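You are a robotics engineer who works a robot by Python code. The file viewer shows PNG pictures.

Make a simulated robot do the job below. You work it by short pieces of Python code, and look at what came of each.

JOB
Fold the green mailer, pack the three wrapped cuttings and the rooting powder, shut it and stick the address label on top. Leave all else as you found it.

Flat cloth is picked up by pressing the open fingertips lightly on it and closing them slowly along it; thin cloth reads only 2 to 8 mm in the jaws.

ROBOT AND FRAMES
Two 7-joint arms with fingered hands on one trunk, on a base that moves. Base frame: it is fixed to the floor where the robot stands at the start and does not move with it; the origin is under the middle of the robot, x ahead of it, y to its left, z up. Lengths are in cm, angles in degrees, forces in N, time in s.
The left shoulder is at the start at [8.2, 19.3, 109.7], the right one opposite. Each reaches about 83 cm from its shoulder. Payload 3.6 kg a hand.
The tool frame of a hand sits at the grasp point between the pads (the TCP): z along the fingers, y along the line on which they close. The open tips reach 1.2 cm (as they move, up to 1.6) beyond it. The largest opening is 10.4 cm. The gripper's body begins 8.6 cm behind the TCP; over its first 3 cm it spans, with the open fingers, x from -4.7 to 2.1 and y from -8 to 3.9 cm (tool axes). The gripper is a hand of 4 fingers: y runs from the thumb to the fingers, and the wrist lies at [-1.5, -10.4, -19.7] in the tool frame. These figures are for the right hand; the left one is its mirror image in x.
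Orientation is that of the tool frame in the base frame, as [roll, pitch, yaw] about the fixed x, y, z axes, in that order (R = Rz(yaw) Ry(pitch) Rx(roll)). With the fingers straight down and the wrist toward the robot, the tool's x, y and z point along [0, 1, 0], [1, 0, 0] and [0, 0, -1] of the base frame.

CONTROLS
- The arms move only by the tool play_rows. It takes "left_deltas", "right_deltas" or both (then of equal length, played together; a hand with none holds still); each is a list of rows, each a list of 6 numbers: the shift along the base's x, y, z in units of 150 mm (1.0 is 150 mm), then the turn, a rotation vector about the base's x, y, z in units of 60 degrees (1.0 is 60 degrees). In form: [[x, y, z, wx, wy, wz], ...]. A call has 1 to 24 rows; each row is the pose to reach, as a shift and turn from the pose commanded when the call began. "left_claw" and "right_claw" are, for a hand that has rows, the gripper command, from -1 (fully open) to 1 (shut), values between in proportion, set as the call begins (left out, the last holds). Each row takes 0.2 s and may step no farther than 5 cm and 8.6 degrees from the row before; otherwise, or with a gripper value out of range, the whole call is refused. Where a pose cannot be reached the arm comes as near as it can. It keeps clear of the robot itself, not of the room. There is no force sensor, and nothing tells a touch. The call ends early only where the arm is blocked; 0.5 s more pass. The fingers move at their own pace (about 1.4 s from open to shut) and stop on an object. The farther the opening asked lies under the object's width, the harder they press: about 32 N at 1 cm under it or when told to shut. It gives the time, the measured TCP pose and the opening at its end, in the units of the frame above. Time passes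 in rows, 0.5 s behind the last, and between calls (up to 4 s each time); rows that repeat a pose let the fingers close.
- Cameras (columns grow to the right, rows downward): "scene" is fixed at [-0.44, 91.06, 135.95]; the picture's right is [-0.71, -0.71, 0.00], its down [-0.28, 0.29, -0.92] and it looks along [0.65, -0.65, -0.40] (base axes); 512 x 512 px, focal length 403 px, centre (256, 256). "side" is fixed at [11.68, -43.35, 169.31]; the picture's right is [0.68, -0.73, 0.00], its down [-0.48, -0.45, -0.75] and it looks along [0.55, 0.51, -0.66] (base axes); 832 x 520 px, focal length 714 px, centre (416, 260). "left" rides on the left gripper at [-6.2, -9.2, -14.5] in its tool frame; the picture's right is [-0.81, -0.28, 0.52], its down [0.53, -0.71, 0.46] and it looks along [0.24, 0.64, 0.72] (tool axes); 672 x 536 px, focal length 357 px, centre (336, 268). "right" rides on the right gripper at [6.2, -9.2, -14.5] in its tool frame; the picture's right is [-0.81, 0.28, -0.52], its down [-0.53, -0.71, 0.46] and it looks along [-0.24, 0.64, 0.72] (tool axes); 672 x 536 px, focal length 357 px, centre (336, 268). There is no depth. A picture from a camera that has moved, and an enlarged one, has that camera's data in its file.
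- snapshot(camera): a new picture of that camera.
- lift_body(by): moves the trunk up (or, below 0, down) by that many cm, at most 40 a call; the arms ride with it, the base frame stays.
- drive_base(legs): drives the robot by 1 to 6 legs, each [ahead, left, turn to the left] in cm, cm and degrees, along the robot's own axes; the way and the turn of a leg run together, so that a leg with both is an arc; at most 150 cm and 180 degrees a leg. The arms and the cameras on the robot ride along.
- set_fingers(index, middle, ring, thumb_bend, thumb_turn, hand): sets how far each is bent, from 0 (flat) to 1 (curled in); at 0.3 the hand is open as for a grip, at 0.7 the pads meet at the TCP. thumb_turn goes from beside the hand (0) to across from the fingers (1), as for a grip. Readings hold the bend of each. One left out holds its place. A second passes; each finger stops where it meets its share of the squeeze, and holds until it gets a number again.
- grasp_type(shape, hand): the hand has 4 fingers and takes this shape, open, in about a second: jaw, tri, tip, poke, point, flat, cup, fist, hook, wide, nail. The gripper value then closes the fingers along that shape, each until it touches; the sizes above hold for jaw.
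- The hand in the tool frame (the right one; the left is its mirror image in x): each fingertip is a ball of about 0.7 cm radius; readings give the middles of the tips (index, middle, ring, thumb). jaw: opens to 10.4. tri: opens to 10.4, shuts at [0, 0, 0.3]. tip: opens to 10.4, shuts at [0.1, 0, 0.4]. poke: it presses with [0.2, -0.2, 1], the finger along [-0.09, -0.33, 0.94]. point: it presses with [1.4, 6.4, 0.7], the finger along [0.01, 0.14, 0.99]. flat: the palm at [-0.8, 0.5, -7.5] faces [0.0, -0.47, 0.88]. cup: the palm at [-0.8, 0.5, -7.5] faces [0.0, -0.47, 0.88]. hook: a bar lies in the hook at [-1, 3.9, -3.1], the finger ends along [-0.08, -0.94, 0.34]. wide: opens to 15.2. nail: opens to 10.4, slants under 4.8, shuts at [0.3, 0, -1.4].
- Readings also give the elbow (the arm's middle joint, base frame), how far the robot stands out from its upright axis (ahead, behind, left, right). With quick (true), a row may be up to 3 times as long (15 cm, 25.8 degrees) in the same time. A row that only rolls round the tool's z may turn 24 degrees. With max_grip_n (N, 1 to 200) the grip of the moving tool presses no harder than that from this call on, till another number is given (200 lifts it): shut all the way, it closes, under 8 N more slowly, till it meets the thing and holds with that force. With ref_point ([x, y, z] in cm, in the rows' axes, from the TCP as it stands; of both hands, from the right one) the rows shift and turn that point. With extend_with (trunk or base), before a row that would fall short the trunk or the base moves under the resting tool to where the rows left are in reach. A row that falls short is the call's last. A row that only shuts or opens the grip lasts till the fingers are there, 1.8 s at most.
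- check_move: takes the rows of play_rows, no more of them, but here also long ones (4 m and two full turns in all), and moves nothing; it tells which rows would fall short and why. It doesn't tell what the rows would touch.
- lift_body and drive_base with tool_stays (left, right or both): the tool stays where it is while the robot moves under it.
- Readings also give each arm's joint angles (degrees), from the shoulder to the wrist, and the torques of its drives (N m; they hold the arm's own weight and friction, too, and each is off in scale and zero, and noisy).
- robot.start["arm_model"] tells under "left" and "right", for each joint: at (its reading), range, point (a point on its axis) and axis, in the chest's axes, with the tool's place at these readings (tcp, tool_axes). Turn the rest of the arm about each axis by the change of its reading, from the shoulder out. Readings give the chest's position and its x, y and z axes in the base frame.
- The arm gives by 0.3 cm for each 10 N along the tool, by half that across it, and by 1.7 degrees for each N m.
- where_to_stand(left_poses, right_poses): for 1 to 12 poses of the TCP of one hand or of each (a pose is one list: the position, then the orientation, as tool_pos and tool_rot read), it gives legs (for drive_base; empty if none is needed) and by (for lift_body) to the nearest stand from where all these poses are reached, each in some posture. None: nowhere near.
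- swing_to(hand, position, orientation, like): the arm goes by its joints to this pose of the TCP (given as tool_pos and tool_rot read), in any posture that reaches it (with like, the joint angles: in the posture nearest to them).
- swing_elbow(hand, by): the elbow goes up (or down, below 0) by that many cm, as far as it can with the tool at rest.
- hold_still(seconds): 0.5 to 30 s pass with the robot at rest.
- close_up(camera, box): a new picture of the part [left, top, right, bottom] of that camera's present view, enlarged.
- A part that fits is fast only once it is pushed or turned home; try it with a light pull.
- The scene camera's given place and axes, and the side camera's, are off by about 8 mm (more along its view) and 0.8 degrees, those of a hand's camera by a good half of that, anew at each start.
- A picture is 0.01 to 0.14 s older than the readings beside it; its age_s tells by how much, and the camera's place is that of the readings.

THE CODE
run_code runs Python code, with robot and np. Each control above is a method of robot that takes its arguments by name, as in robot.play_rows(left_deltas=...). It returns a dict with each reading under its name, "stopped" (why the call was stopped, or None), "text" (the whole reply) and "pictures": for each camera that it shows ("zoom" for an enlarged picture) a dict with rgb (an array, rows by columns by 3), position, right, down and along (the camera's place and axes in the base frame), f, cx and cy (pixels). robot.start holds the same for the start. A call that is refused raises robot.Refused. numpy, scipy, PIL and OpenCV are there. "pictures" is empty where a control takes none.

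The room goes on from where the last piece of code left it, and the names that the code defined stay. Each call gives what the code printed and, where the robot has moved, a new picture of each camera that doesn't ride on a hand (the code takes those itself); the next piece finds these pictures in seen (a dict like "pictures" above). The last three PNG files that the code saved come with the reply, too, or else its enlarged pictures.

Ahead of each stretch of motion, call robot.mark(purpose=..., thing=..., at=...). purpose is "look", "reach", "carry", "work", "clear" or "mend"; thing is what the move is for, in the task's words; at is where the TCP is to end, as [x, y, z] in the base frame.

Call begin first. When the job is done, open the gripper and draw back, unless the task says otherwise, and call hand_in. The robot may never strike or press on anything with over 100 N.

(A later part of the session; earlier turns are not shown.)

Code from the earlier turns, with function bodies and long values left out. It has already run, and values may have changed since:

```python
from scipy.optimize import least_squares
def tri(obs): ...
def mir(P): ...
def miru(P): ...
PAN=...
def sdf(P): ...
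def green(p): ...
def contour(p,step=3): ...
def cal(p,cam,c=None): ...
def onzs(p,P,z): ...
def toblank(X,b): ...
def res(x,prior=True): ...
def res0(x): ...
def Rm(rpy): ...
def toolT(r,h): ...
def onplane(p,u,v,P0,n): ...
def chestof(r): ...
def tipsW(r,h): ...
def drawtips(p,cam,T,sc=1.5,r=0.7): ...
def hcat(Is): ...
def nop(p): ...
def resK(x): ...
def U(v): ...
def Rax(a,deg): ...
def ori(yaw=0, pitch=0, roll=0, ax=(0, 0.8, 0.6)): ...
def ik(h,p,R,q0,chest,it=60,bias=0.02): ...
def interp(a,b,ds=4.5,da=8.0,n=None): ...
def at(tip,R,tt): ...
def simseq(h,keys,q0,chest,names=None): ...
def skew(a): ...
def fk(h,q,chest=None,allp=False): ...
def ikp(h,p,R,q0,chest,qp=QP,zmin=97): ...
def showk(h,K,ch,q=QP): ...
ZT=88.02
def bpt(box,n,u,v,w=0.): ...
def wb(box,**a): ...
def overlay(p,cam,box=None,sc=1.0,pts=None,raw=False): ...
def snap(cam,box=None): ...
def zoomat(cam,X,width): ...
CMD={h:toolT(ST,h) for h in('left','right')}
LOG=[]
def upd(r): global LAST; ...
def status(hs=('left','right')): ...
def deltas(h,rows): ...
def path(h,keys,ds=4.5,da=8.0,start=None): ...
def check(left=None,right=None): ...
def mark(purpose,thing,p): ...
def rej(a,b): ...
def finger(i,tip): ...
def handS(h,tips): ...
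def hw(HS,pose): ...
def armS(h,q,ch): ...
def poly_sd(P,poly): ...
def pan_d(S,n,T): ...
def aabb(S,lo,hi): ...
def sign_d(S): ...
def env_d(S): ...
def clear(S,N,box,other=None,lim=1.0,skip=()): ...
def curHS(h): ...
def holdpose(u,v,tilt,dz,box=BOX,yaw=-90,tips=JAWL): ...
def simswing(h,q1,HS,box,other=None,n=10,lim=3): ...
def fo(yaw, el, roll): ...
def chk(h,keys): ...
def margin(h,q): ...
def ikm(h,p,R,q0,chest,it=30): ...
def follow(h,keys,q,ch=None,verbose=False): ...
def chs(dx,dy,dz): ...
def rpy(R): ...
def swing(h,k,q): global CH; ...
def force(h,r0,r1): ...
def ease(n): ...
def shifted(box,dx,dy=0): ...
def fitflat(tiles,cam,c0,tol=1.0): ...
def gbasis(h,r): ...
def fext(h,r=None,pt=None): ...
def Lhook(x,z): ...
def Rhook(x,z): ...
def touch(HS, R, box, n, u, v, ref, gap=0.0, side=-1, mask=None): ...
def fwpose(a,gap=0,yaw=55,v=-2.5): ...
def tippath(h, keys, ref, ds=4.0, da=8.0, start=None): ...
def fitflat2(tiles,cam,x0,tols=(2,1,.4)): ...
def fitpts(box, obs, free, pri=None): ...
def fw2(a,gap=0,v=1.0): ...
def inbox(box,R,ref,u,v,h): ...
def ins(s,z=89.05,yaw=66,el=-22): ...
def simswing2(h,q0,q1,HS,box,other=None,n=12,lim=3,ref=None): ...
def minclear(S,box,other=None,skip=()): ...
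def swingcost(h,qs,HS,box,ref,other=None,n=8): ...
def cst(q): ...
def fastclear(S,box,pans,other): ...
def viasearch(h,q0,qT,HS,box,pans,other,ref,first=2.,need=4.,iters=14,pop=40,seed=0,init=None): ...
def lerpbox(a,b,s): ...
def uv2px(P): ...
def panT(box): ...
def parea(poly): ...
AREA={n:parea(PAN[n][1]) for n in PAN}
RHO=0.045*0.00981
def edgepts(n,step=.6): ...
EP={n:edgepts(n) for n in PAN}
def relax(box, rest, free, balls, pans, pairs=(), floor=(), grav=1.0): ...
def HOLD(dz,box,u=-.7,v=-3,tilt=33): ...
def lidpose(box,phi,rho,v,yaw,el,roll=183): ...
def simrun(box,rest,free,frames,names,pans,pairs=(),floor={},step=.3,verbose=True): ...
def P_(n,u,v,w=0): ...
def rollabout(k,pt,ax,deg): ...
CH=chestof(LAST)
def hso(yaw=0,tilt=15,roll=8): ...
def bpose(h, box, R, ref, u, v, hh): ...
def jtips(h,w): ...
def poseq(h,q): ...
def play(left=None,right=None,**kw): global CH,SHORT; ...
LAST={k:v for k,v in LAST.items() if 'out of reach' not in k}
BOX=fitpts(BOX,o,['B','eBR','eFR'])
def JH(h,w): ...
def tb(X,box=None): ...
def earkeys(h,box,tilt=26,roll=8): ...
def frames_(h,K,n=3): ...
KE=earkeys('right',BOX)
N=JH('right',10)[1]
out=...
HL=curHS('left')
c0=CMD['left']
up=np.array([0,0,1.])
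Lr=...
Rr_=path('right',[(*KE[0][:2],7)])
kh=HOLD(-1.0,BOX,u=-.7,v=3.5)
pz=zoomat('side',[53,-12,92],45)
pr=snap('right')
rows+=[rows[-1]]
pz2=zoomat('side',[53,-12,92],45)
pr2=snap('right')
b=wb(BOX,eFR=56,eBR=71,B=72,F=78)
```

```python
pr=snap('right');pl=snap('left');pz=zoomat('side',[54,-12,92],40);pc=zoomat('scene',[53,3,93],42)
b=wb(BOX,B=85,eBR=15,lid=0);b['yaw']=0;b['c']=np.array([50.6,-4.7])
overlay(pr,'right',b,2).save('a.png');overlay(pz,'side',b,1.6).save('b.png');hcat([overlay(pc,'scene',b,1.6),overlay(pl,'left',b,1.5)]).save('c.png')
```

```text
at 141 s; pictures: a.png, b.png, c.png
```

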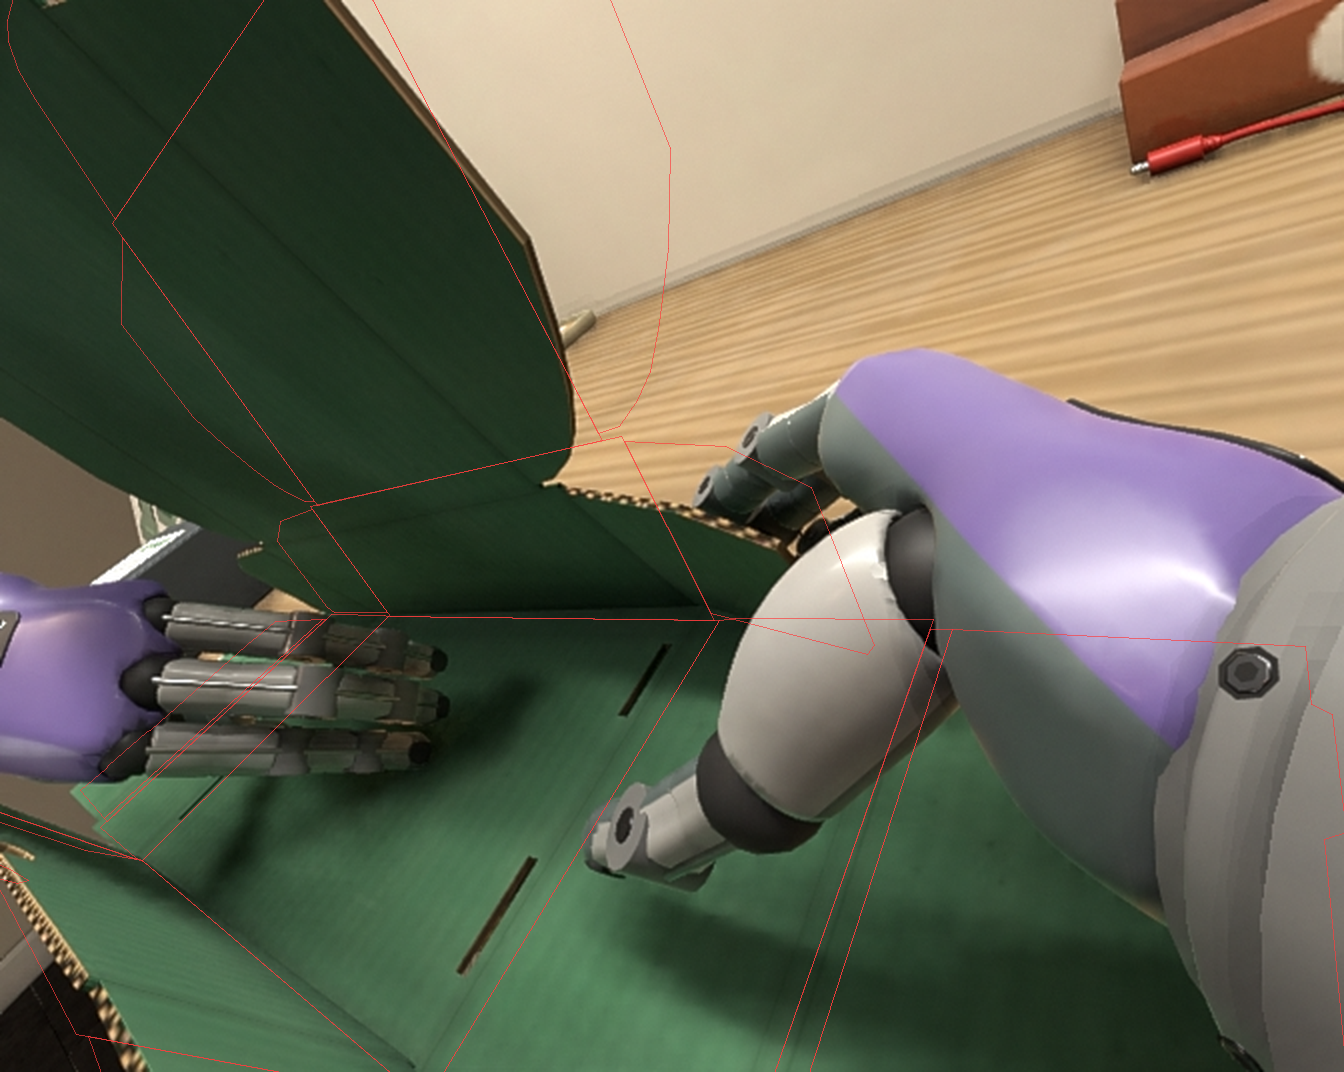

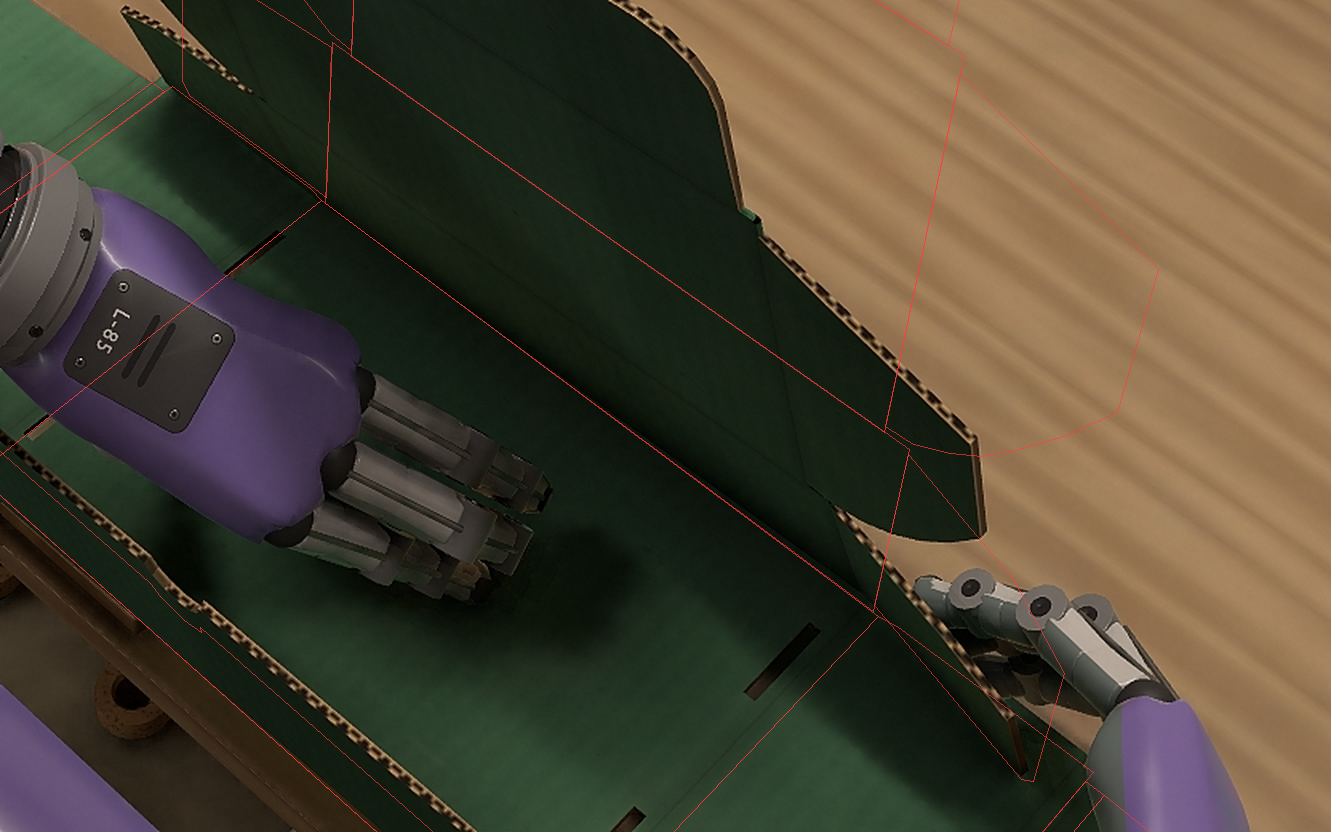

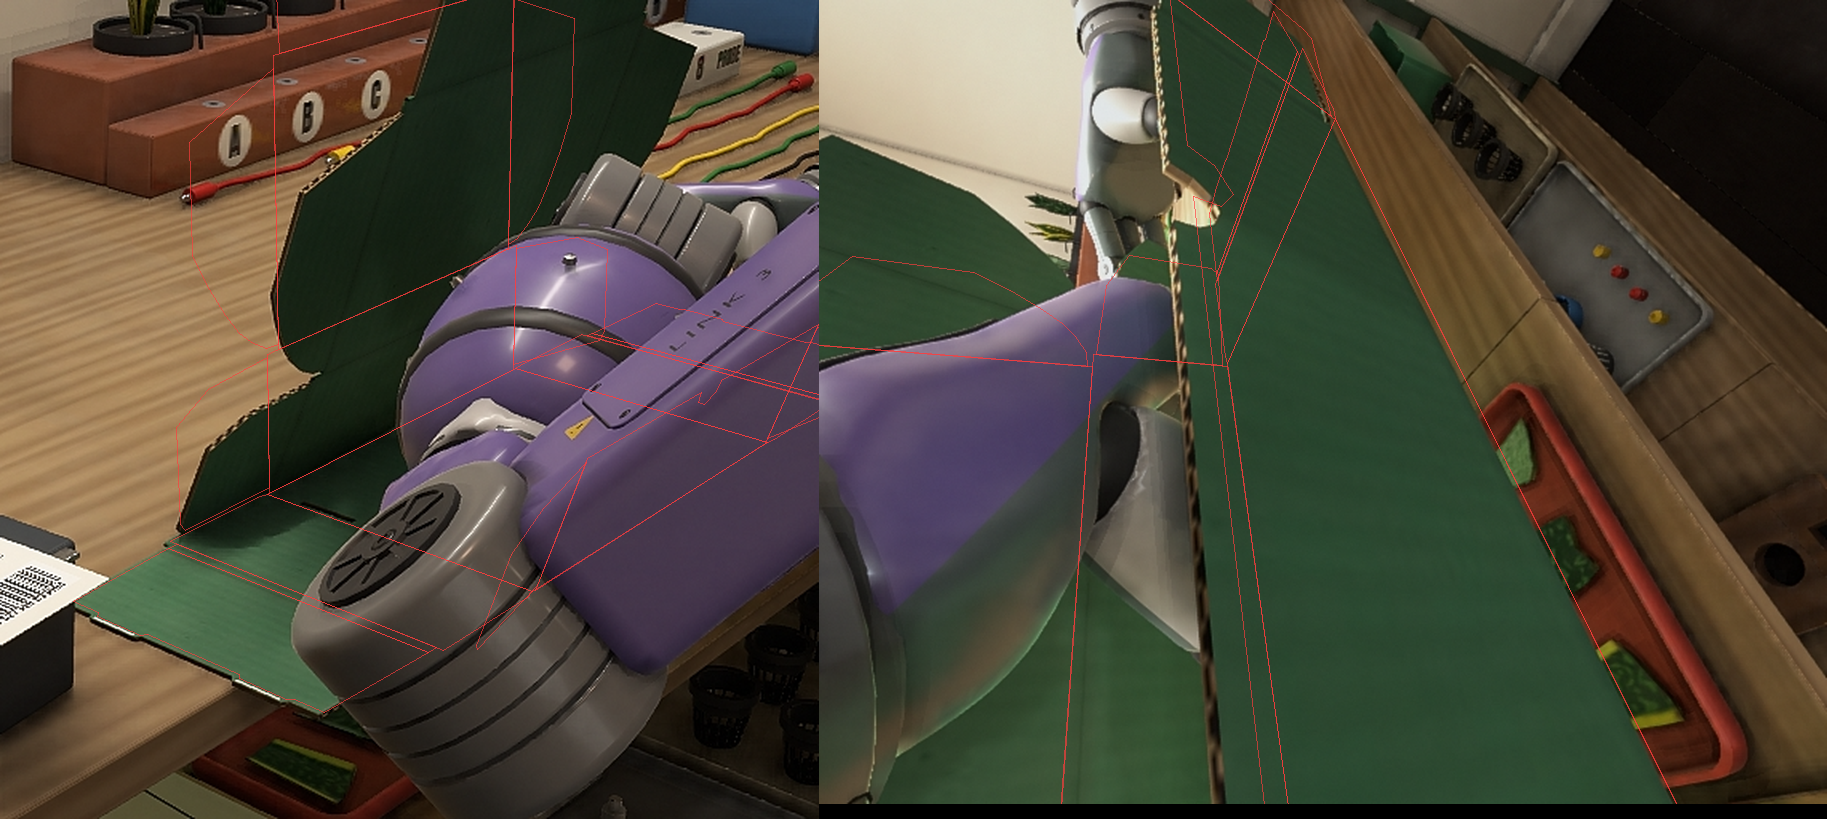

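```python
r=upd(robot.hold_still(seconds=0.5));status();print(fext('right')[0],fext('left')[0],LAST['right_fingertips'],LAST['right_bend'],LAST['right_grip_width'],LAST['left_fingertips'])
for L in LOG[-8:]:
    if 'right_joint torques' in L: print(L['t'],np.array(L['right_joint torques']),fext('right',L)[0].round(1),L['right_grip_width'])
o=[(pz,'side',*P_('eBR',15.35,-12,0),np.array([834,505])/1.6),(pz,'side',*P_('eBR',13.8,-19.4,0),np.array([1013,716])/1.6),(pz,'side',*P_('eBR',8.6,-19.4,0),np.array([1026,770])/1.6),
(pz,'side',*P_('base',5.55,-11.6,0.1),np.array([813,627])/1.6),(pz,'side',*P_('base',2.75,-11.6,0.1),np.array([750,696])/1.6),(pz,'side',*P_('base',5.55,11.6,0.1),np.array([281,234])/1.6),(pz,'side',*P_('base',-5.55,11.6,0.1),np.array([27,435])/1.6),
(pr,'right',*P_('base',5.55,-11.6,0.1),np.array([668,645])/2),(pr,'right',*P_('base',2.75,-11.6,0.1),np.array([624,715])/2),(pr,'right',*P_('base',-2.75,-11.6,0.1),np.array([532,858])/2),(pr,'right',*P_('base',-5.55,-11.6,0.1),np.array([461,972])/2),
(pr,'right',*P_('eBR',15.35,-12,0),np.array([562,487])/2),(pz,'side',*P_('fR',27.8,-17.8,0),np.array([976,440])/1.6),(pz,'side',*P_('F',-15.55,-1.05,0),np.array([202,604])/1.6)]
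b1=fitpts(wb(b,B=112,eBR=12),o,['x','y','yaw','B','eBR','lid','F'])
print(tb(tipsW(LAST,'right'),b1).round(1),clear(hw(curHS('right'),toolT(LAST,'right')),N,b1,None,1.5))
```

```text
left pos [49.99 -1.46 89.34] dev [-0.13 -0.06  0.93] rot dev [-0.95 -0.78  0.12] w 9.42 
   q [ 54.5  42.1 -62.9 132.8  24.6 -58.8 -15.8] tau [ 3.74  2.91 -1.65 -1.29  1.19 -0.7   0.02] elb [29.78, 35.29, 101.44] 
   tips [[50.26, -7.31, 88.93], [51.77, -7.15, 89.84], [52.98, -7.05, 91.1], [49.44, 4.4, 89.0]]
right pos [ 52.85 -20.67  91.92] dev [ 0.31 -0.13  0.2 ] rot dev [ 0.11 -0.69 -0.61] w 7.29 
   q [ 15.8  45.8  -3.4 103.1 113.8 -47.1  -8.6] tau [ 1.62  8.49  1.84  3.89  0.   -1.26 -0.23] elb [15.86, -44.38, 99.92] 
   tips [[57.01, -19.3, 92.8], [57.29, -20.12, 91.35], [57.67, -21.06, 90.17], [48.41, -21.07, 91.19]]
t 143.7 chest [13.71, -2.9, 122.9]
[ 5.78 -2.16  8.53] [-5.13  8.06 25.96] [[0.56, 4.4, 0.51], [-1.13, 4.35, 0.38], [-2.64, 4.41, 0.03], [0.03, -4.51, 0.32]] [0.42, 0.42, 0.42, 0.42, 0.99] 7.29 [[-0.64, 5.83, 0.3], [1.13, 5.86, 0.39], [2.83, 5.94, 0.01], [-0.01, -5.89, 0.17]]
112.0 [16.09  2.64  2.46  3.53  0.92  0.3  -0.14] [0.6 1.9 3.2] 0.0
122.0 [ 7.21  9.64  6.97  4.47  0.3  -0.24 -0.18] [5.4 2.8 3.7] 0.0
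126.4 [ 4.72  9.82  8.47  3.03  0.45  0.39 -0.16] [7.2 6.7 0.5] 0.0
127.3 [ 4.3   9.8   8.96  3.18  0.38  0.39 -0.19] [8.8 7.8 0.1] 12.74
134.0 [ 7.97 10.29  7.94  3.85  0.79  0.23 -0.11] [0.7 3.1 2. ] 15.19
136.6 [ 3.47  6.17  2.99  5.3   0.8   0.03 -0.15] [-2.  -8.5  6. ] 15.19
138.4 [ 5.06  9.31  7.62  4.05  0.68  0.25 -0.16] [2.1 4.7 1.4] 14.32
143.7 [ 1.62  8.49  1.84  3.89  0.   -1.26 -0.23] [ 5.8 -2.2  8.5] 7.29
{'x': np.float64(50.84), 'y': np.float64(-4.1), 'yaw': np.float64(0.78), 'B': np.float64(107.71), 'eBR': np.float64(13.02), 'lid': np.float64(-1.55), 'F': np.float64(78.41)} res [ 0.06 -0.11 -0.02 -0.07 -0.07 -0.04 -0.16  0.06  0.03 -0.2  -0.21 -0.01  0.22 -0.16 -0.03  0.37  0.14  0.07  0.01  0.3   0.25 -0.14  0.34  0.36 -0.03 -0.02
  0.03  0.02]
[[  6.  -15.3   4.8]
 [  6.2 -16.1   3.3]
 [  6.6 -17.    2.1]
 [ -2.7 -16.9   3.2]] table:1.45(ringT) eBR:-0.46(idxT) oR:1.25(ringT)
at 144 s; pictures: scene, side
```

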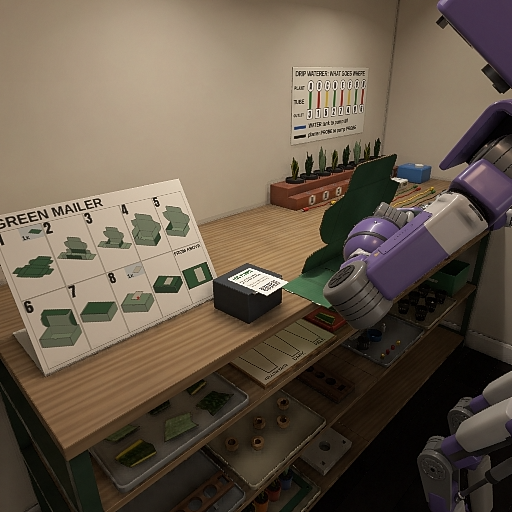

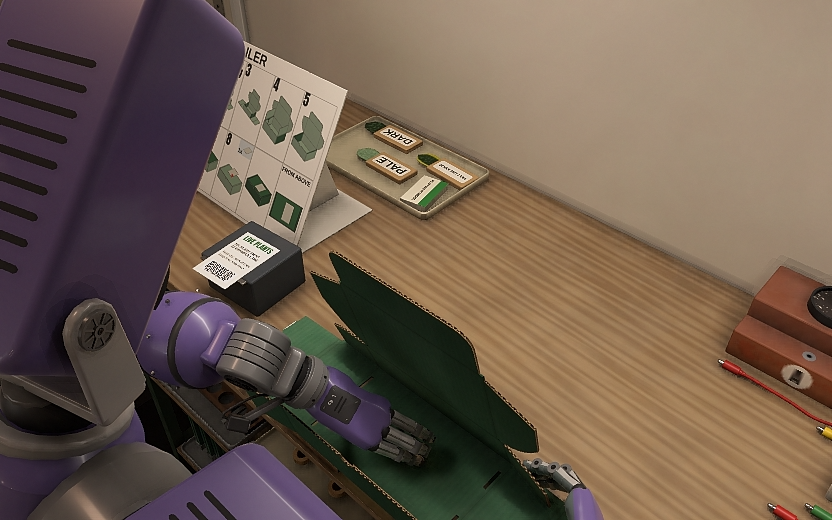

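```python
BOX=b1
KS={n:20. for n in PAN}
def relax2(box,st,free,balls,pans,pairs=(),floor={},fr=9.,side=None):
    x0=np.array([box['a'][n] for n in free]);b=wb(box);T0=panT(box)
    near={n:np.where(pan_d(balls,n,T0)[0]<2.5)[0] for n in pans}
    side={n:np.sign(pan_d(balls[near[n]],n,T0)[1][:,2]) for n in pans if len(near[n])}
    kk=np.array([KS[n] for n in free]);r0=np.array([st.get(n,0) for n in free]);ff=kk*np.radians(fr);ep=.004
    def f(x):
        b['a'].update(zip(free,x));T=panT(b);d=np.radians(x-x0)
        o=[np.sqrt(kk)*np.radians(x-r0),d*np.sqrt(2*ff/(np.hypot(d,ep)+ep))]
        o.append([np.sqrt(2*RHO*AREA[n][0]*((T[n][0]@AREA[n][1]+T[n][1])[2]-60)) for n in PAN])
        for n in side:
            d,Q=pan_d(balls[near[n]],n,T);ins_=poly_sd(Q[:,:2],PAN[n][1])<0
            d=np.where(ins_,Q[:,2]*side[n]-.1-balls[near[n],3],d);o.append(np.minimum(d,0)*7)
        for a,c in pairs:
            X=np.c_[EP[a]@T[a][0].T+T[a][1],np.full(len(EP[a]),.12)];o.append(np.minimum(pan_d(X,c,T)[0],0)*8)
        for a in floor:o.append(np.minimum((EP[a]@T[a][0].T+T[a][1])[:,2]-(ZT+floor[a]),0)*3)
        return np.concatenate(o)
    s=least_squares(f,x0+1e-3,bounds=(x0-14,x0+14),x_scale=3,max_nfev=60);f(s.x)
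    T=panT(b);C=[]
    for n in side:
        d,_=pan_d(balls[near[n]],n,T)
        for i in np.where(d<-.004)[0]:C.append((n,near[n][i],-d[i]*49))
    return b,C
def simrun2(box,st,free,frames,names,pans,pairs=(),floor={},step=.4,verbose=True):
    st=dict(st);prev=frames[0];out=[];m=np.array([('wrist' not in n and 'cam' not in n) for n in names])
    for fr in frames:
        sub_=max(2,int(np.ceil(np.linalg.norm((fr-prev)[m,:3],axis=1).max()/step)))
        for s in np.arange(1,sub_+1)/sub_:
            box,C=relax2(box,st,free,prev+(fr-prev)*s,pans,pairs,floor)
            for n in free:
                if box['a'][n]>42:st[n]=max(st.get(n,0),.72*(box['a'][n]-42))
        prev=fr;out.append(box)
        if verbose:print(' '.join('%s %.0f'%(n,box['a'][n]) for n in free),'|',' '.join('%s/%s %.1f'%(n,names[i],F) for n,i,F in C))
    print('set',{n:round(st.get(n,0)) for n in free});return out,st
def earpt(wall,th,lam,r,s,off=.85):
    # box-frame point (right side) of a fingertip pushing an ear; wall=+1 back, -1 front
    l,t=np.radians(lam),np.radians(th);up_=np.array([wall*np.sin(l),0,np.cos(l)]);inn=np.array([-wall*np.cos(l),0,np.sin(l)]);out_=np.array([0,-1.,0])
    d=out_*np.cos(t)+inn*np.sin(t);n=-out_*np.sin(t)+inn*np.cos(t)
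    return np.array([wall*7.87,-12.04,.1])+up_*s+d*r-n*off
W0=7.3;TP=jtips('right',W0)
def backear(h,box):
    K=[]
    for th,lam,r,s,yaw,tilt,roll in[(8,12,5.9,3.0,4,13,-20),(30,12,5.9,2.9,4,13,-20),(55,14,6,2.6,2,13,-18),(80,17,6,2.1,0,14,-15),(105,20,6,1.6,-3,15,-10),(127,24,5.9,1.2,-5,16,-6),(146,27,5.8,1.0,-5,17,-4)]:
        K.append((*bpose(h,box,hso(yaw,tilt,roll),TP[1],*earpt(1,th,lam,r,s)),W0))
    return K
KB=backear('right',BOX);Lnow=hw(curHS('left'),toolT(LAST,'left'))
Q,mm,we,tot=follow('right',KB,np.array(LAST['right_joint angles']),verbose=True)
for k,q in zip(KB,Q):
    S=hw(JH('right',k[2]),k);B_=tb(S)
    print([B_[N.index(n)].round(1).tolist() for n in('idxT','ringT','thT')],clear(np.vstack([S,armS('right',q,CH)]),N,wb(BOX,B=75),Lnow,2,skip=('eBR',)))
out,st=simrun2(wb(BOX,B=78,eBR=5),{'F':73,'B':72,'eFR':-7},['F','B','eFR','eBR'],frames_('right',KB,1),N,['F','B','eFR','eBR'],floor={'eBR':.2},step=.5)
```

```text
[ 24.  55. -12. 100. 114. -45.  28.] e 0.0 elb [ 19. -47. 104.] wr [ 47. -42. 100.]
   [ 18.  57.  -9. 105. 115. -42.  28.] e 0.0 elb [ 17. -48. 105.] wr [ 45. -42. 101.]
   [ 10.  58.  -6. 112. 114. -35.  28.] e 0.0 elb [ 15. -49. 105.] wr [ 42. -40. 101.]
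   [  6.  58.  -8. 118. 108. -28.  30.] e 0.0 elb [ 14. -49. 105.] wr [ 40. -37. 100.]
   [  7.  57. -14. 122.  98. -19.  34.] e 0.0 elb [ 14. -48. 105.] wr [ 38. -34.  99.]
   [ 12.  55. -21. 122.  85. -14.  42.] e 0.0 elb [ 15. -47. 103.] wr [ 38. -32.  98.]
   [ 15.  51. -24. 120.  78. -15.  44.] e 0.0 elb [ 16. -46. 102.] wr [ 40. -30.  98.]
[[9.1, -17.7, 4.7], [8.1, -18.8, 1.7], [0.6, -17.8, 7.1]] table:0.97(ringT) oR:0.77(ringT) sR:1.02(ring2) iR:1.03(ring2)
[[6.9, -17.3, 5.1], [5.9, -18.3, 2.0], [-1.6, -17.4, 7.5]] table:1.34(ringT) oR:1.14(ringT) sR:1.22(ring2) iR:1.30(ring2)
[[4.7, -15.9, 5.4], [3.8, -16.9, 2.3], [-3.8, -15.8, 7.5]] table:1.62(ringT) oR:1.42(ringT) sR:1.86(ring2)
[[3.4, -13.6, 5.5], [2.6, -14.7, 2.4], [-5.2, -13.3, 7.2]] table:1.71(ringT) oR:1.51(ringT)
[[3.1, -11.0, 5.4], [2.5, -12.1, 2.3], [-5.6, -10.4, 6.3]] table:1.57(ringT) base:1.37(ringT) oR:1.37(ringT)
[[3.8, -8.8, 5.1], [3.4, -10.0, 1.9], [-5.0, -8.1, 5.4]] table:1.23(ringT) base:1.03(ringT) eFR:0.40(wrist) oR:1.30(ring2)
[[5.0, -7.3, 4.5], [4.7, -8.6, 1.4], [-3.8, -6.6, 4.6]] table:0.70(ringT) base:0.50(ringT) eFR:0.33(wrist) oR:1.37(rings1)
F 78 B 78 eFR -7 eBR 8 | eBR/ringT 0.6
F 77 B 78 eFR -7 eBR 29 | eBR/midT 2.2
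F 76 B 87 eFR -7 eBR 50 | eBR/idxT 0.7 eBR/midT 2.8
F 76 B 92 eFR -7 eBR 79 | eBR/idxT 5.0
F 75 B 66 eFR -7 eBR 106 | eBR/idxT 3.8
F 75 B 61 eFR -7 eBR 125 | eBR/idxT 1.0 eBR/midT 3.3
F 75 B 60 eFR -7 eBR 144 | eBR/midT 4.9
set {'F': 73, 'B': 72, 'eFR': -7, 'eBR': 73}
at 144 s; pictures: none, as the robot has not moved
```

```python
def backear(h,box):
    K=[]
    for th,lam,r,s,yaw,tilt,roll in[(6,12,6.0,3.0,4,11,-22),(30,12,6.0,2.9,4,11,-24),(55,14,6.2,2.6,3,11,-24),(80,17,6.2,2.1,3,13,-20),(105,20,6.1,1.6,4,16,-13),(127,24,6.0,1.3,5,19,-8),(147,27,5.9,1.2,5,20,-6)]:
        K.append((*bpose(h,box,hso(yaw,tilt,roll),TP[1],*earpt(1,th,lam,r,s)),W0))
    return K
KB=backear('right',BOX)
Q,mm,we,tot=follow('right',KB,np.array(LAST['right_joint angles']));print(np.round(Q))
for k,q in zip(KB,Q):print(clear(np.vstack([hw(JH('right',k[2]),k),armS('right',q,CH)]),N,wb(BOX,B=75),Lnow,1.5,skip=('eBR',)))
mark('mend','back right ear of the green mailer',KB[0][0])
rows=tippath('right',[(*KB[0][:2],5)],TP[1]);rows2=tippath('right',[(*KB[1][:2],3),(*KB[2][:2],3)],TP[1],start=rows[-1])
print(chk('right',rows+rows2))
r=play(right=rows);print(np.array(LAST['right_joint torques']),fext('right')[0])
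pa=snap('right')
mark('work','back right ear of the green mailer',KB[2][0])
r=play(right=rows2);status(('right',));print(fext('right')[0],fext('left')[0],LAST['right_fingertips'])
pr=snap('right');pz=zoomat('side',[54,-12,92],40)
hcat([overlay(pa,'right',wb(BOX,B=78,eBR=6),1.3),overlay(pr,'right',wb(BOX,B=82,eBR=52),1.3)]).save('a.png');overlay(pz,'side',wb(BOX,B=82,eBR=52),1.6).save('b.png')
```

```text
[[ 25.  54. -13.  99. 115. -46.  29.]
 [ 19.  58. -10. 105. 116. -43.  32.]
 [ 12.  60.  -8. 112. 114. -37.  35.]
 [ 10.  60.  -9. 117. 110. -31.  35.]
 [ 12.  57. -13. 119. 104. -29.  30.]
 [ 17.  54. -18. 118.  99. -29.  28.]
 [ 21.  51. -22. 116.  95. -29.  29.]]
table:0.92(ringT) oR:0.74(ringT) sR:0.98(ring2) iR:0.98(ring2)
table:1.36(ringT) oR:1.16(ringT) sR:1.16(ring2) iR:1.24(ring2)
oR:1.49(ringT)

base:1.43(ringT) oR:1.43(ringT)
table:1.40(ringT) base:1.20(ringT)
table:0.92(ringT) base:0.72(ringT)
every row is in reach
[ 7.18  9.79  8.64  3.48  0.6   0.23 -0.19] [1.19 2.74 1.52]
right pos [ 51.64 -20.97  94.73] dev [ 0.04 -0.11 -0.  ] rot dev [-0.24 -0.08 -0.07] w 7.38 
   q [ 11.6  59.6  -6.9 111.8 113.3 -37.7  35.3] tau [ 4.78 10.07  8.53  3.63  0.66  0.22 -0.21] elb [15.65, -48.87, 105.57] 
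   tips [[55.99, -20.52, 93.38], [55.16, -20.92, 91.91], [54.64, -21.57, 90.6], [47.49, -20.56, 96.49]]
t 147.3 chest [13.91, -3.0, 122.86]
[ 3.39  4.8  -0.06] [-5.06  0.06 20.16] [[0.59, 4.52, 0.43], [-1.13, 4.35, 0.38], [-2.64, 4.41, 0.03], [0.03, -4.51, 0.32]]
at 148 s; pictures: scene, side, a.png, b.png
```

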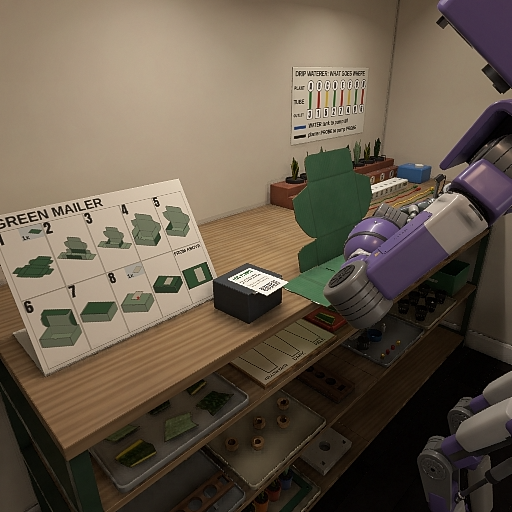

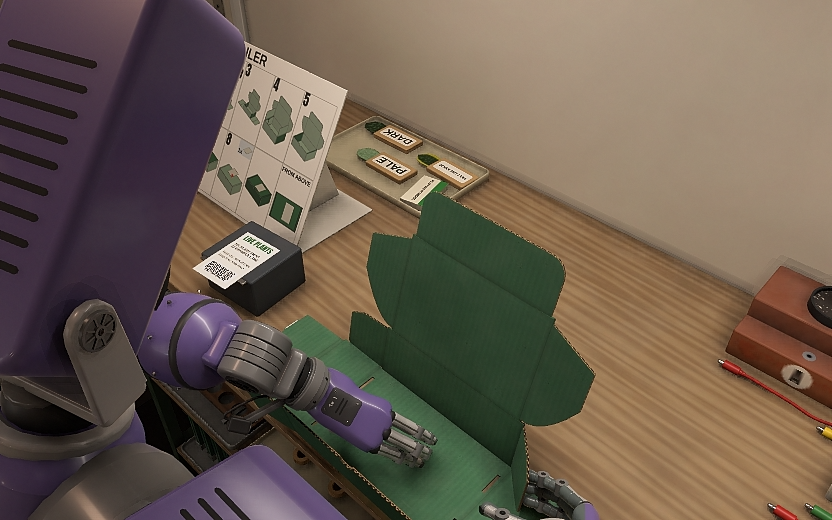

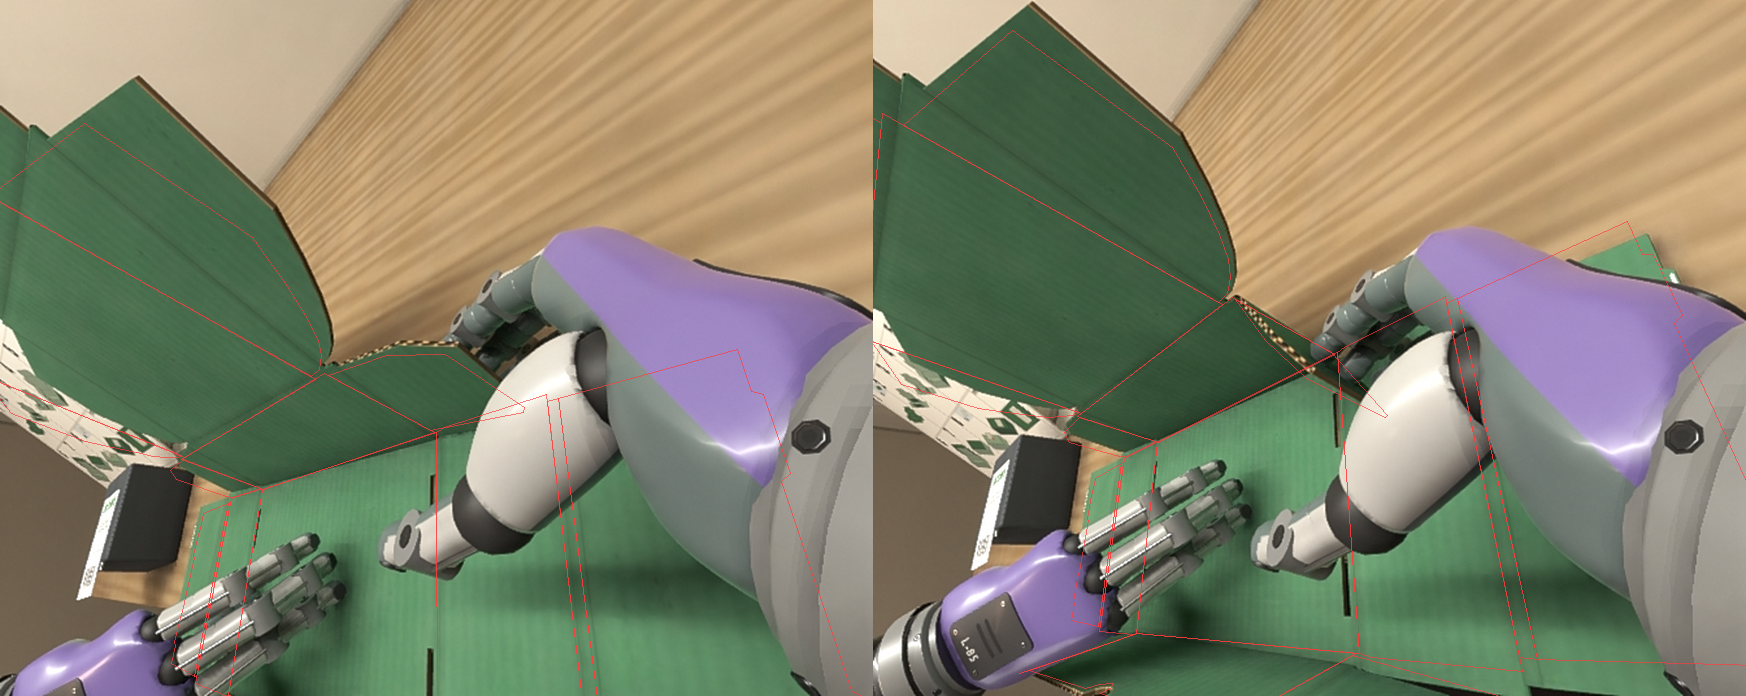

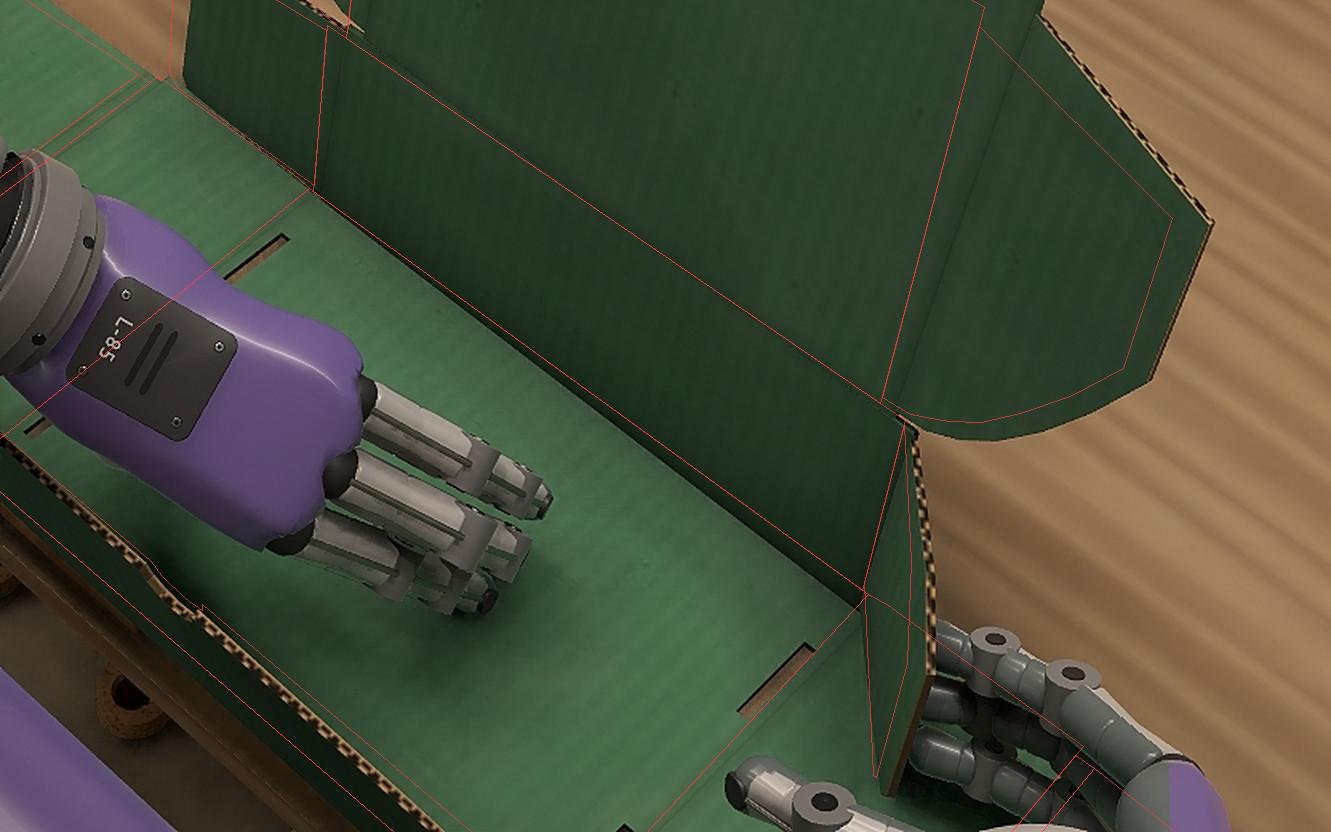

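```python
o=[(pz,'side',*P_('eBR',15.35,-12,0),np.array([913,436])/1.6),(pz,'side',*P_('eBR',13.8,-19.4,0),np.array([933,676])/1.6),(pz,'side',*P_('eBR',8.6,-19.4,0),np.array([891,792])/1.6),
(pz,'side',*P_('base',5.55,-11.6,0.1),np.array([811,647])/1.6),(pz,'side',*P_('base',2.75,-11.6,0.1),np.array([743,715])/1.6),(pz,'side',*P_('base',5.55,11.6,0.1),np.array([286,236])/1.6),(pz,'side',*P_('base',-5.55,11.6,0.1),np.array([27,435])/1.6),
(pz,'side',*P_('fR',27.8,-17.8,0),np.array([1212,222])/1.6),(pz,'side',*P_('F',-15.55,-1.05,0),np.array([194,613])/1.6)]
BOX=fitpts(wb(BOX,B=76,eBR=48),o,['x','y','yaw','B','eBR','lid','F'])
KB=backear('right',BOX);Lnow=hw(curHS('left'),toolT(LAST,'left'))
for k in KB[3:]:print(clear(hw(JH('right',k[2]),k),N,wb(BOX,B=75),Lnow,2.5,skip=('eBR',)))
rows=tippath('right',[(*KB[3][:2],3),(*KB[4][:2],2),(*KB[5][:2],2),(*KB[6][:2],2)],TP[1]);print(chk('right',rows))
mark('work','back right ear of the green mailer',KB[6][0])
r=play(right=rows);status(('right',));print(fext('right')[0],fext('left')[0],LAST['right_fingertips'])
pr=snap('right');pz=zoomat('side',[54,-12,92],40)
b=wb(BOX,B=66,eBR=146)
overlay(pr,'right',b,1.6).save('a.png');overlay(pz,'side',b,1.6).save('b.png')
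```

```text
{'x': np.float64(50.49), 'y': np.float64(-4.36), 'yaw': np.float64(-0.77), 'B': np.float64(77.84), 'eBR': np.float64(47.66), 'lid': np.float64(-3.43), 'F': np.float64(78.59)} res [ 0.07  0.1  -0.02 -0.07  0.02  0.1  -0.19  0.11  0.08 -0.14 -0.12  0.15  0.26 -0.08 -0.08 -0.11 -0.01 -0.01]
table:1.79(ringT) oR:1.59(ringT) sR:2.34(ring1)
table:1.63(ringT) base:1.43(ringT) oR:1.43(ringT)
table:1.40(ringT) base:1.20(ringT) oR:1.56(ring2)
table:0.92(ringT) base:0.72(ringT) B:1.93(mid1) oR:1.78(rings1)
every row is in reach
right pos [ 51.05 -12.46  92.85] dev [-0.07  0.08  0.04] rot dev [-0.18 -0.11 -0.04] w 7.37 
   q [ 18.7  52.1 -20.6 117.6  92.1 -27.2  31.1] tau [ 5.42  7.78  7.15  4.17  0.29  0.55 -0.13] elb [16.96, -46.14, 102.0] 
   tips [[55.38, -11.57, 92.9], [55.26, -12.34, 91.24], [55.23, -13.19, 89.95], [46.54, -12.32, 93.2]]
t 151.9 chest [13.9, -3.0, 122.86]
[0.98 3.67 1.98] [-4.45  0.65 21.11] [[0.69, 4.33, 0.52], [-1.13, 4.35, 0.38], [-2.64, 4.41, 0.03], [0.03, -4.51, 0.32]]
at 152 s; pictures: scene, side, a.png, b.png
```

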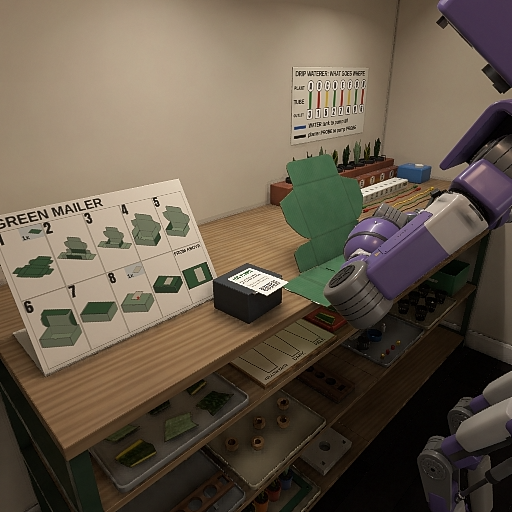

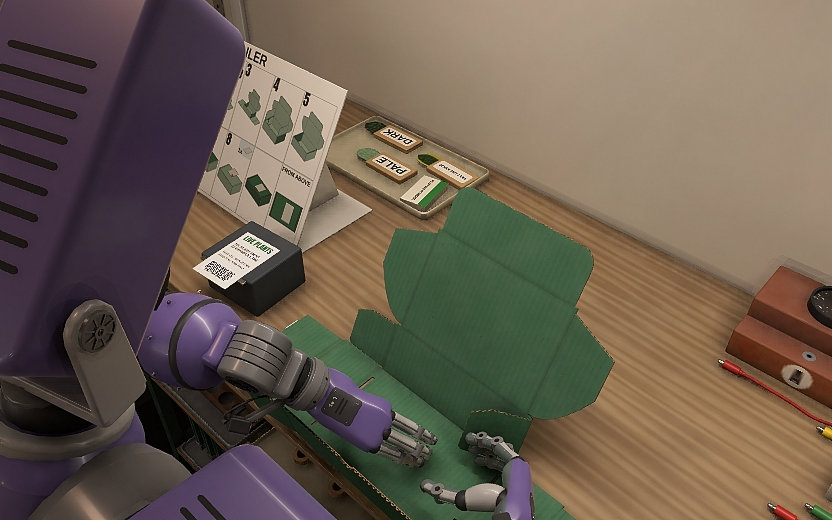

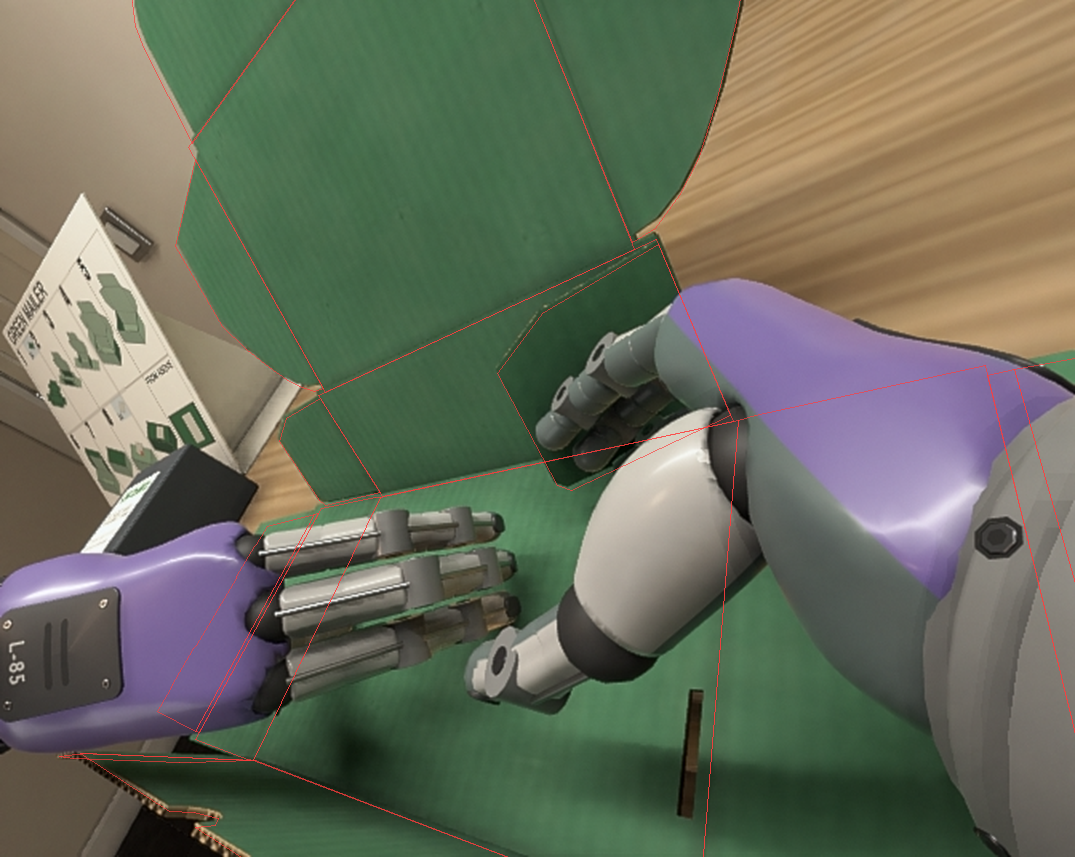

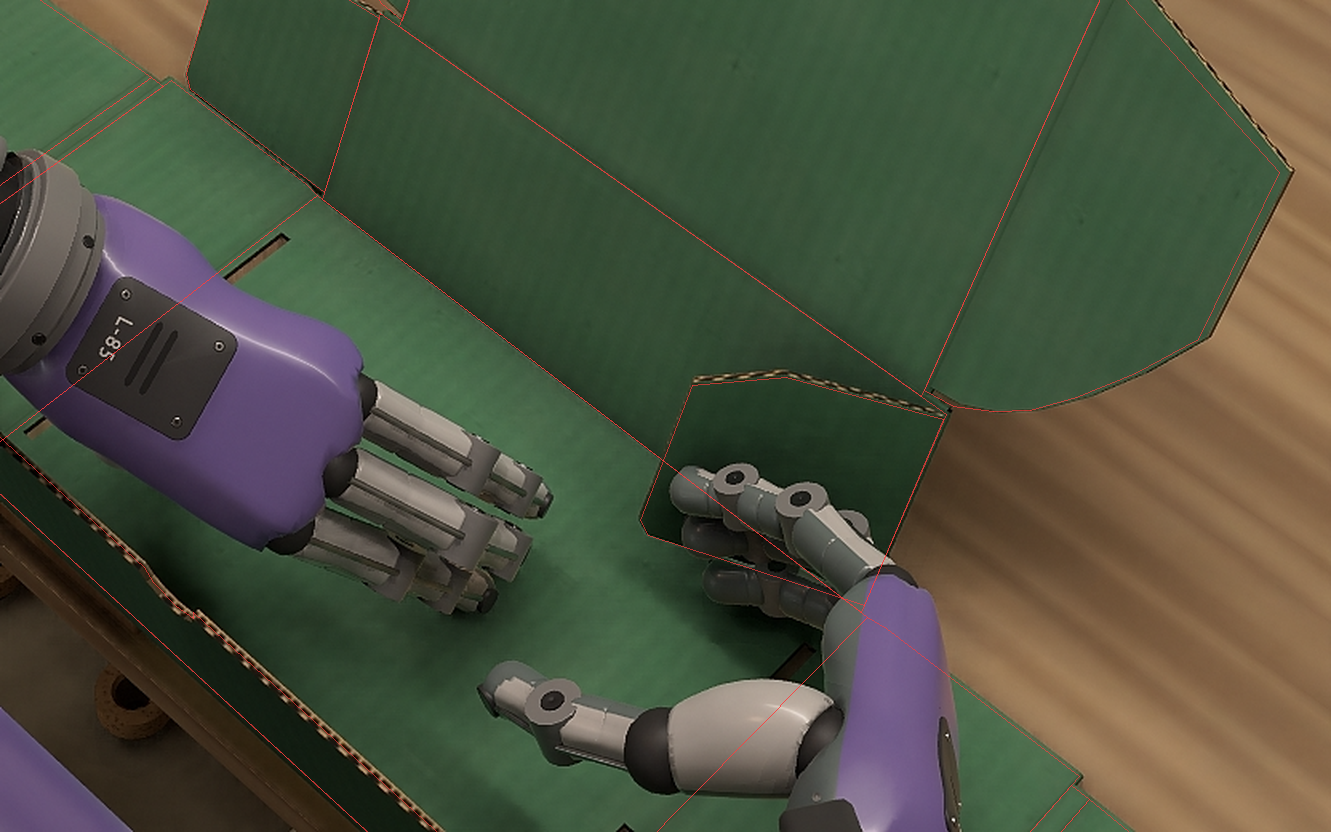

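```python
for n in('eFL','eFR','eBL','eBR'):KS[n]=9.
BOX=wb(BOX,B=66,eBR=146)
def frontear(h,box):
    K=[]
    def k(P,yaw,tilt,roll):K.append((*bpose(h,box,hso(yaw,tilt,roll),TP[3],*P),W0))
    k((-5.0,-11.5,4.6),3,22,-2);k((-5.5,-17,3.8),2,24,3);k((-7.2,-21.2,3.0),2,25,7);k((-10.4,-21.2,2.8),-2,25,9);k((-10.7,-18.4,2.7),-5,25,9)
    for th,lam,r,s,yaw,tilt,roll in[(5,10,6.2,2.6,-6,25,9),(30,8,6.1,2.6,-8,25,9),(58,8,5.6,2.4,-12,25,9),(85,12,5.0,2.0,-14,25,9),(108,15,5.1,1.8,-13,24,8),(130,18,5.5,1.7,-8,23,7),(149,21,5.9,1.7,-3,22,6)]:
        k(earpt(-1,th,lam,r,s),yaw,tilt,roll)
    return K
KF=frontear('right',BOX)
Q,mm,we,tot=follow('right',KF,np.array(LAST['right_joint angles']));print(np.round(Q).astype(int))
for k,q in zip(KF,Q):
    S=hw(JH('right',k[2]),k);B_=tb(S)
    print([B_[N.index(n)].round(1).tolist() for n in('idxT','ringT','thT')],clear(np.vstack([S,armS('right',q,CH)]),N,wb(BOX,B=72),Lnow,1.3,skip=('eBR','table')))
out,st=simrun2(BOX,{'F':73,'B':72,'eFR':-4,'eBR':75},['F','B','eFR','eBR'],frames_('right',[(*CMD['right'],W0)]+KF,1),N,['F','B','eFR','eBR'],floor={'eBR':.2,'eFR':.2},step=.5)
```

```text
[[  9  55 -12 118 105 -26  16]
 [  1  53   2 113 117 -36  -3]
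 [ -4  50  11 109 124 -45 -15]
 [-15  45  18 114 125 -44 -19]
 [-17  44  16 120 120 -36 -16]
 [-13  46  12 118 119 -34 -14]
 [ -8  48   8 117 117 -29 -10]
 [ -4  52   0 119 111 -18  -1]
 [  1  60 -13 122 103  -3  10]
 [ 13  67 -31 122 106   7  12]
 [ 17  63 -32 121 105   1  11]
 [ 15  58 -28 120 103  -8  10]]
[[3.8, -10.8, 4.9], [3.8, -12.4, 1.9], [-5.0, -11.5, 4.7]] base:1.03(ringT) oR:1.02(ringT)
[[3.2, -16.2, 4.8], [3.5, -17.8, 1.9], [-5.5, -17.0, 3.9]] oR:0.98(ringT)
[[1.4, -20.1, 4.5], [1.9, -21.8, 1.7], [-7.2, -21.2, 3.1]] sR:1.07(ringT) iR:0.77(ringT)
[[-1.8, -20.6, 4.6], [-1.3, -22.3, 1.8], [-10.4, -21.2, 2.9]] iR:0.86(ringT)
[[-2.1, -18.2, 4.5], [-1.6, -19.9, 1.7], [-10.7, -18.4, 2.8]] eFR:0.21(th2) oR:0.76(ringT) sR:0.77(ringT) iR:0.98(ringT)
[[-0.0, -18.3, 4.4], [0.4, -20.0, 1.6], [-8.6, -18.3, 2.7]] eFR:-0.29(thT) oR:0.67(ringT) sR:0.67(ringT) iR:0.87(ringT)
[[2.7, -18.0, 4.8], [3.0, -19.8, 2.0], [-5.9, -17.7, 3.1]] oR:1.06(ringT) sR:1.09(ringT)
[[4.6, -16.6, 4.9], [4.9, -18.4, 2.0], [-3.9, -15.7, 3.2]] oR:1.13(ringT)
[[5.0, -14.5, 4.9], [5.2, -16.3, 2.0], [-3.5, -13.3, 3.2]] oR:1.13(ringT)
[[5.2, -12.4, 4.9], [5.3, -14.1, 2.0], [-3.4, -11.3, 3.3]] oR:1.06(ringT)
[[4.8, -9.6, 4.8], [5.0, -11.2, 1.8], [-3.9, -9.2, 3.3]] base:0.93(ringT) eFR:1.00(wrist) oR:1.22(ringT)
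[[3.7, -7.2, 4.5], [4.1, -8.8, 1.5], [-5.0, -7.4, 3.1]] base:0.62(ringT) eFR:0.06(wrist)
F 78 B 65 eFR -7 eBR 146 | eBR/midT 1.9
F 77 B 64 eFR -6 eBR 109 | eBR/idxT 0.7
F 76 B 64 eFR -6 eBR 82 | 
F 75 B 65 eFR -5 eBR 80 | 
F 75 B 65 eFR -5 eBR 79 | 
F 74 B 65 eFR -5 eBR 78 | 
F 75 B 65 eFR 9 eBR 78 | eFR/th2 0.6
F 75 B 65 eFR 32 eBR 77 | eFR/thT 1.1
F 76 B 65 eFR 59 eBR 77 | eFR/thT 1.6
F 76 B 65 eFR 84 eBR 77 | eFR/thT 2.1
F 75 B 65 eFR 107 eBR 95 | eFR/thT 2.2 eBR/idxT 1.0
F 73 B 64 eFR 129 eBR 125 | eFR/thT 2.2 eBR/idxT 1.7
F 70 B 63 eFR 148 eBR 138 | eFR/thT 2.2 eBR/midT 1.8
set {'F': 73, 'B': 72, 'eFR': 77, 'eBR': 75}
at 152 s; pictures: none, as the robot has not moved
```

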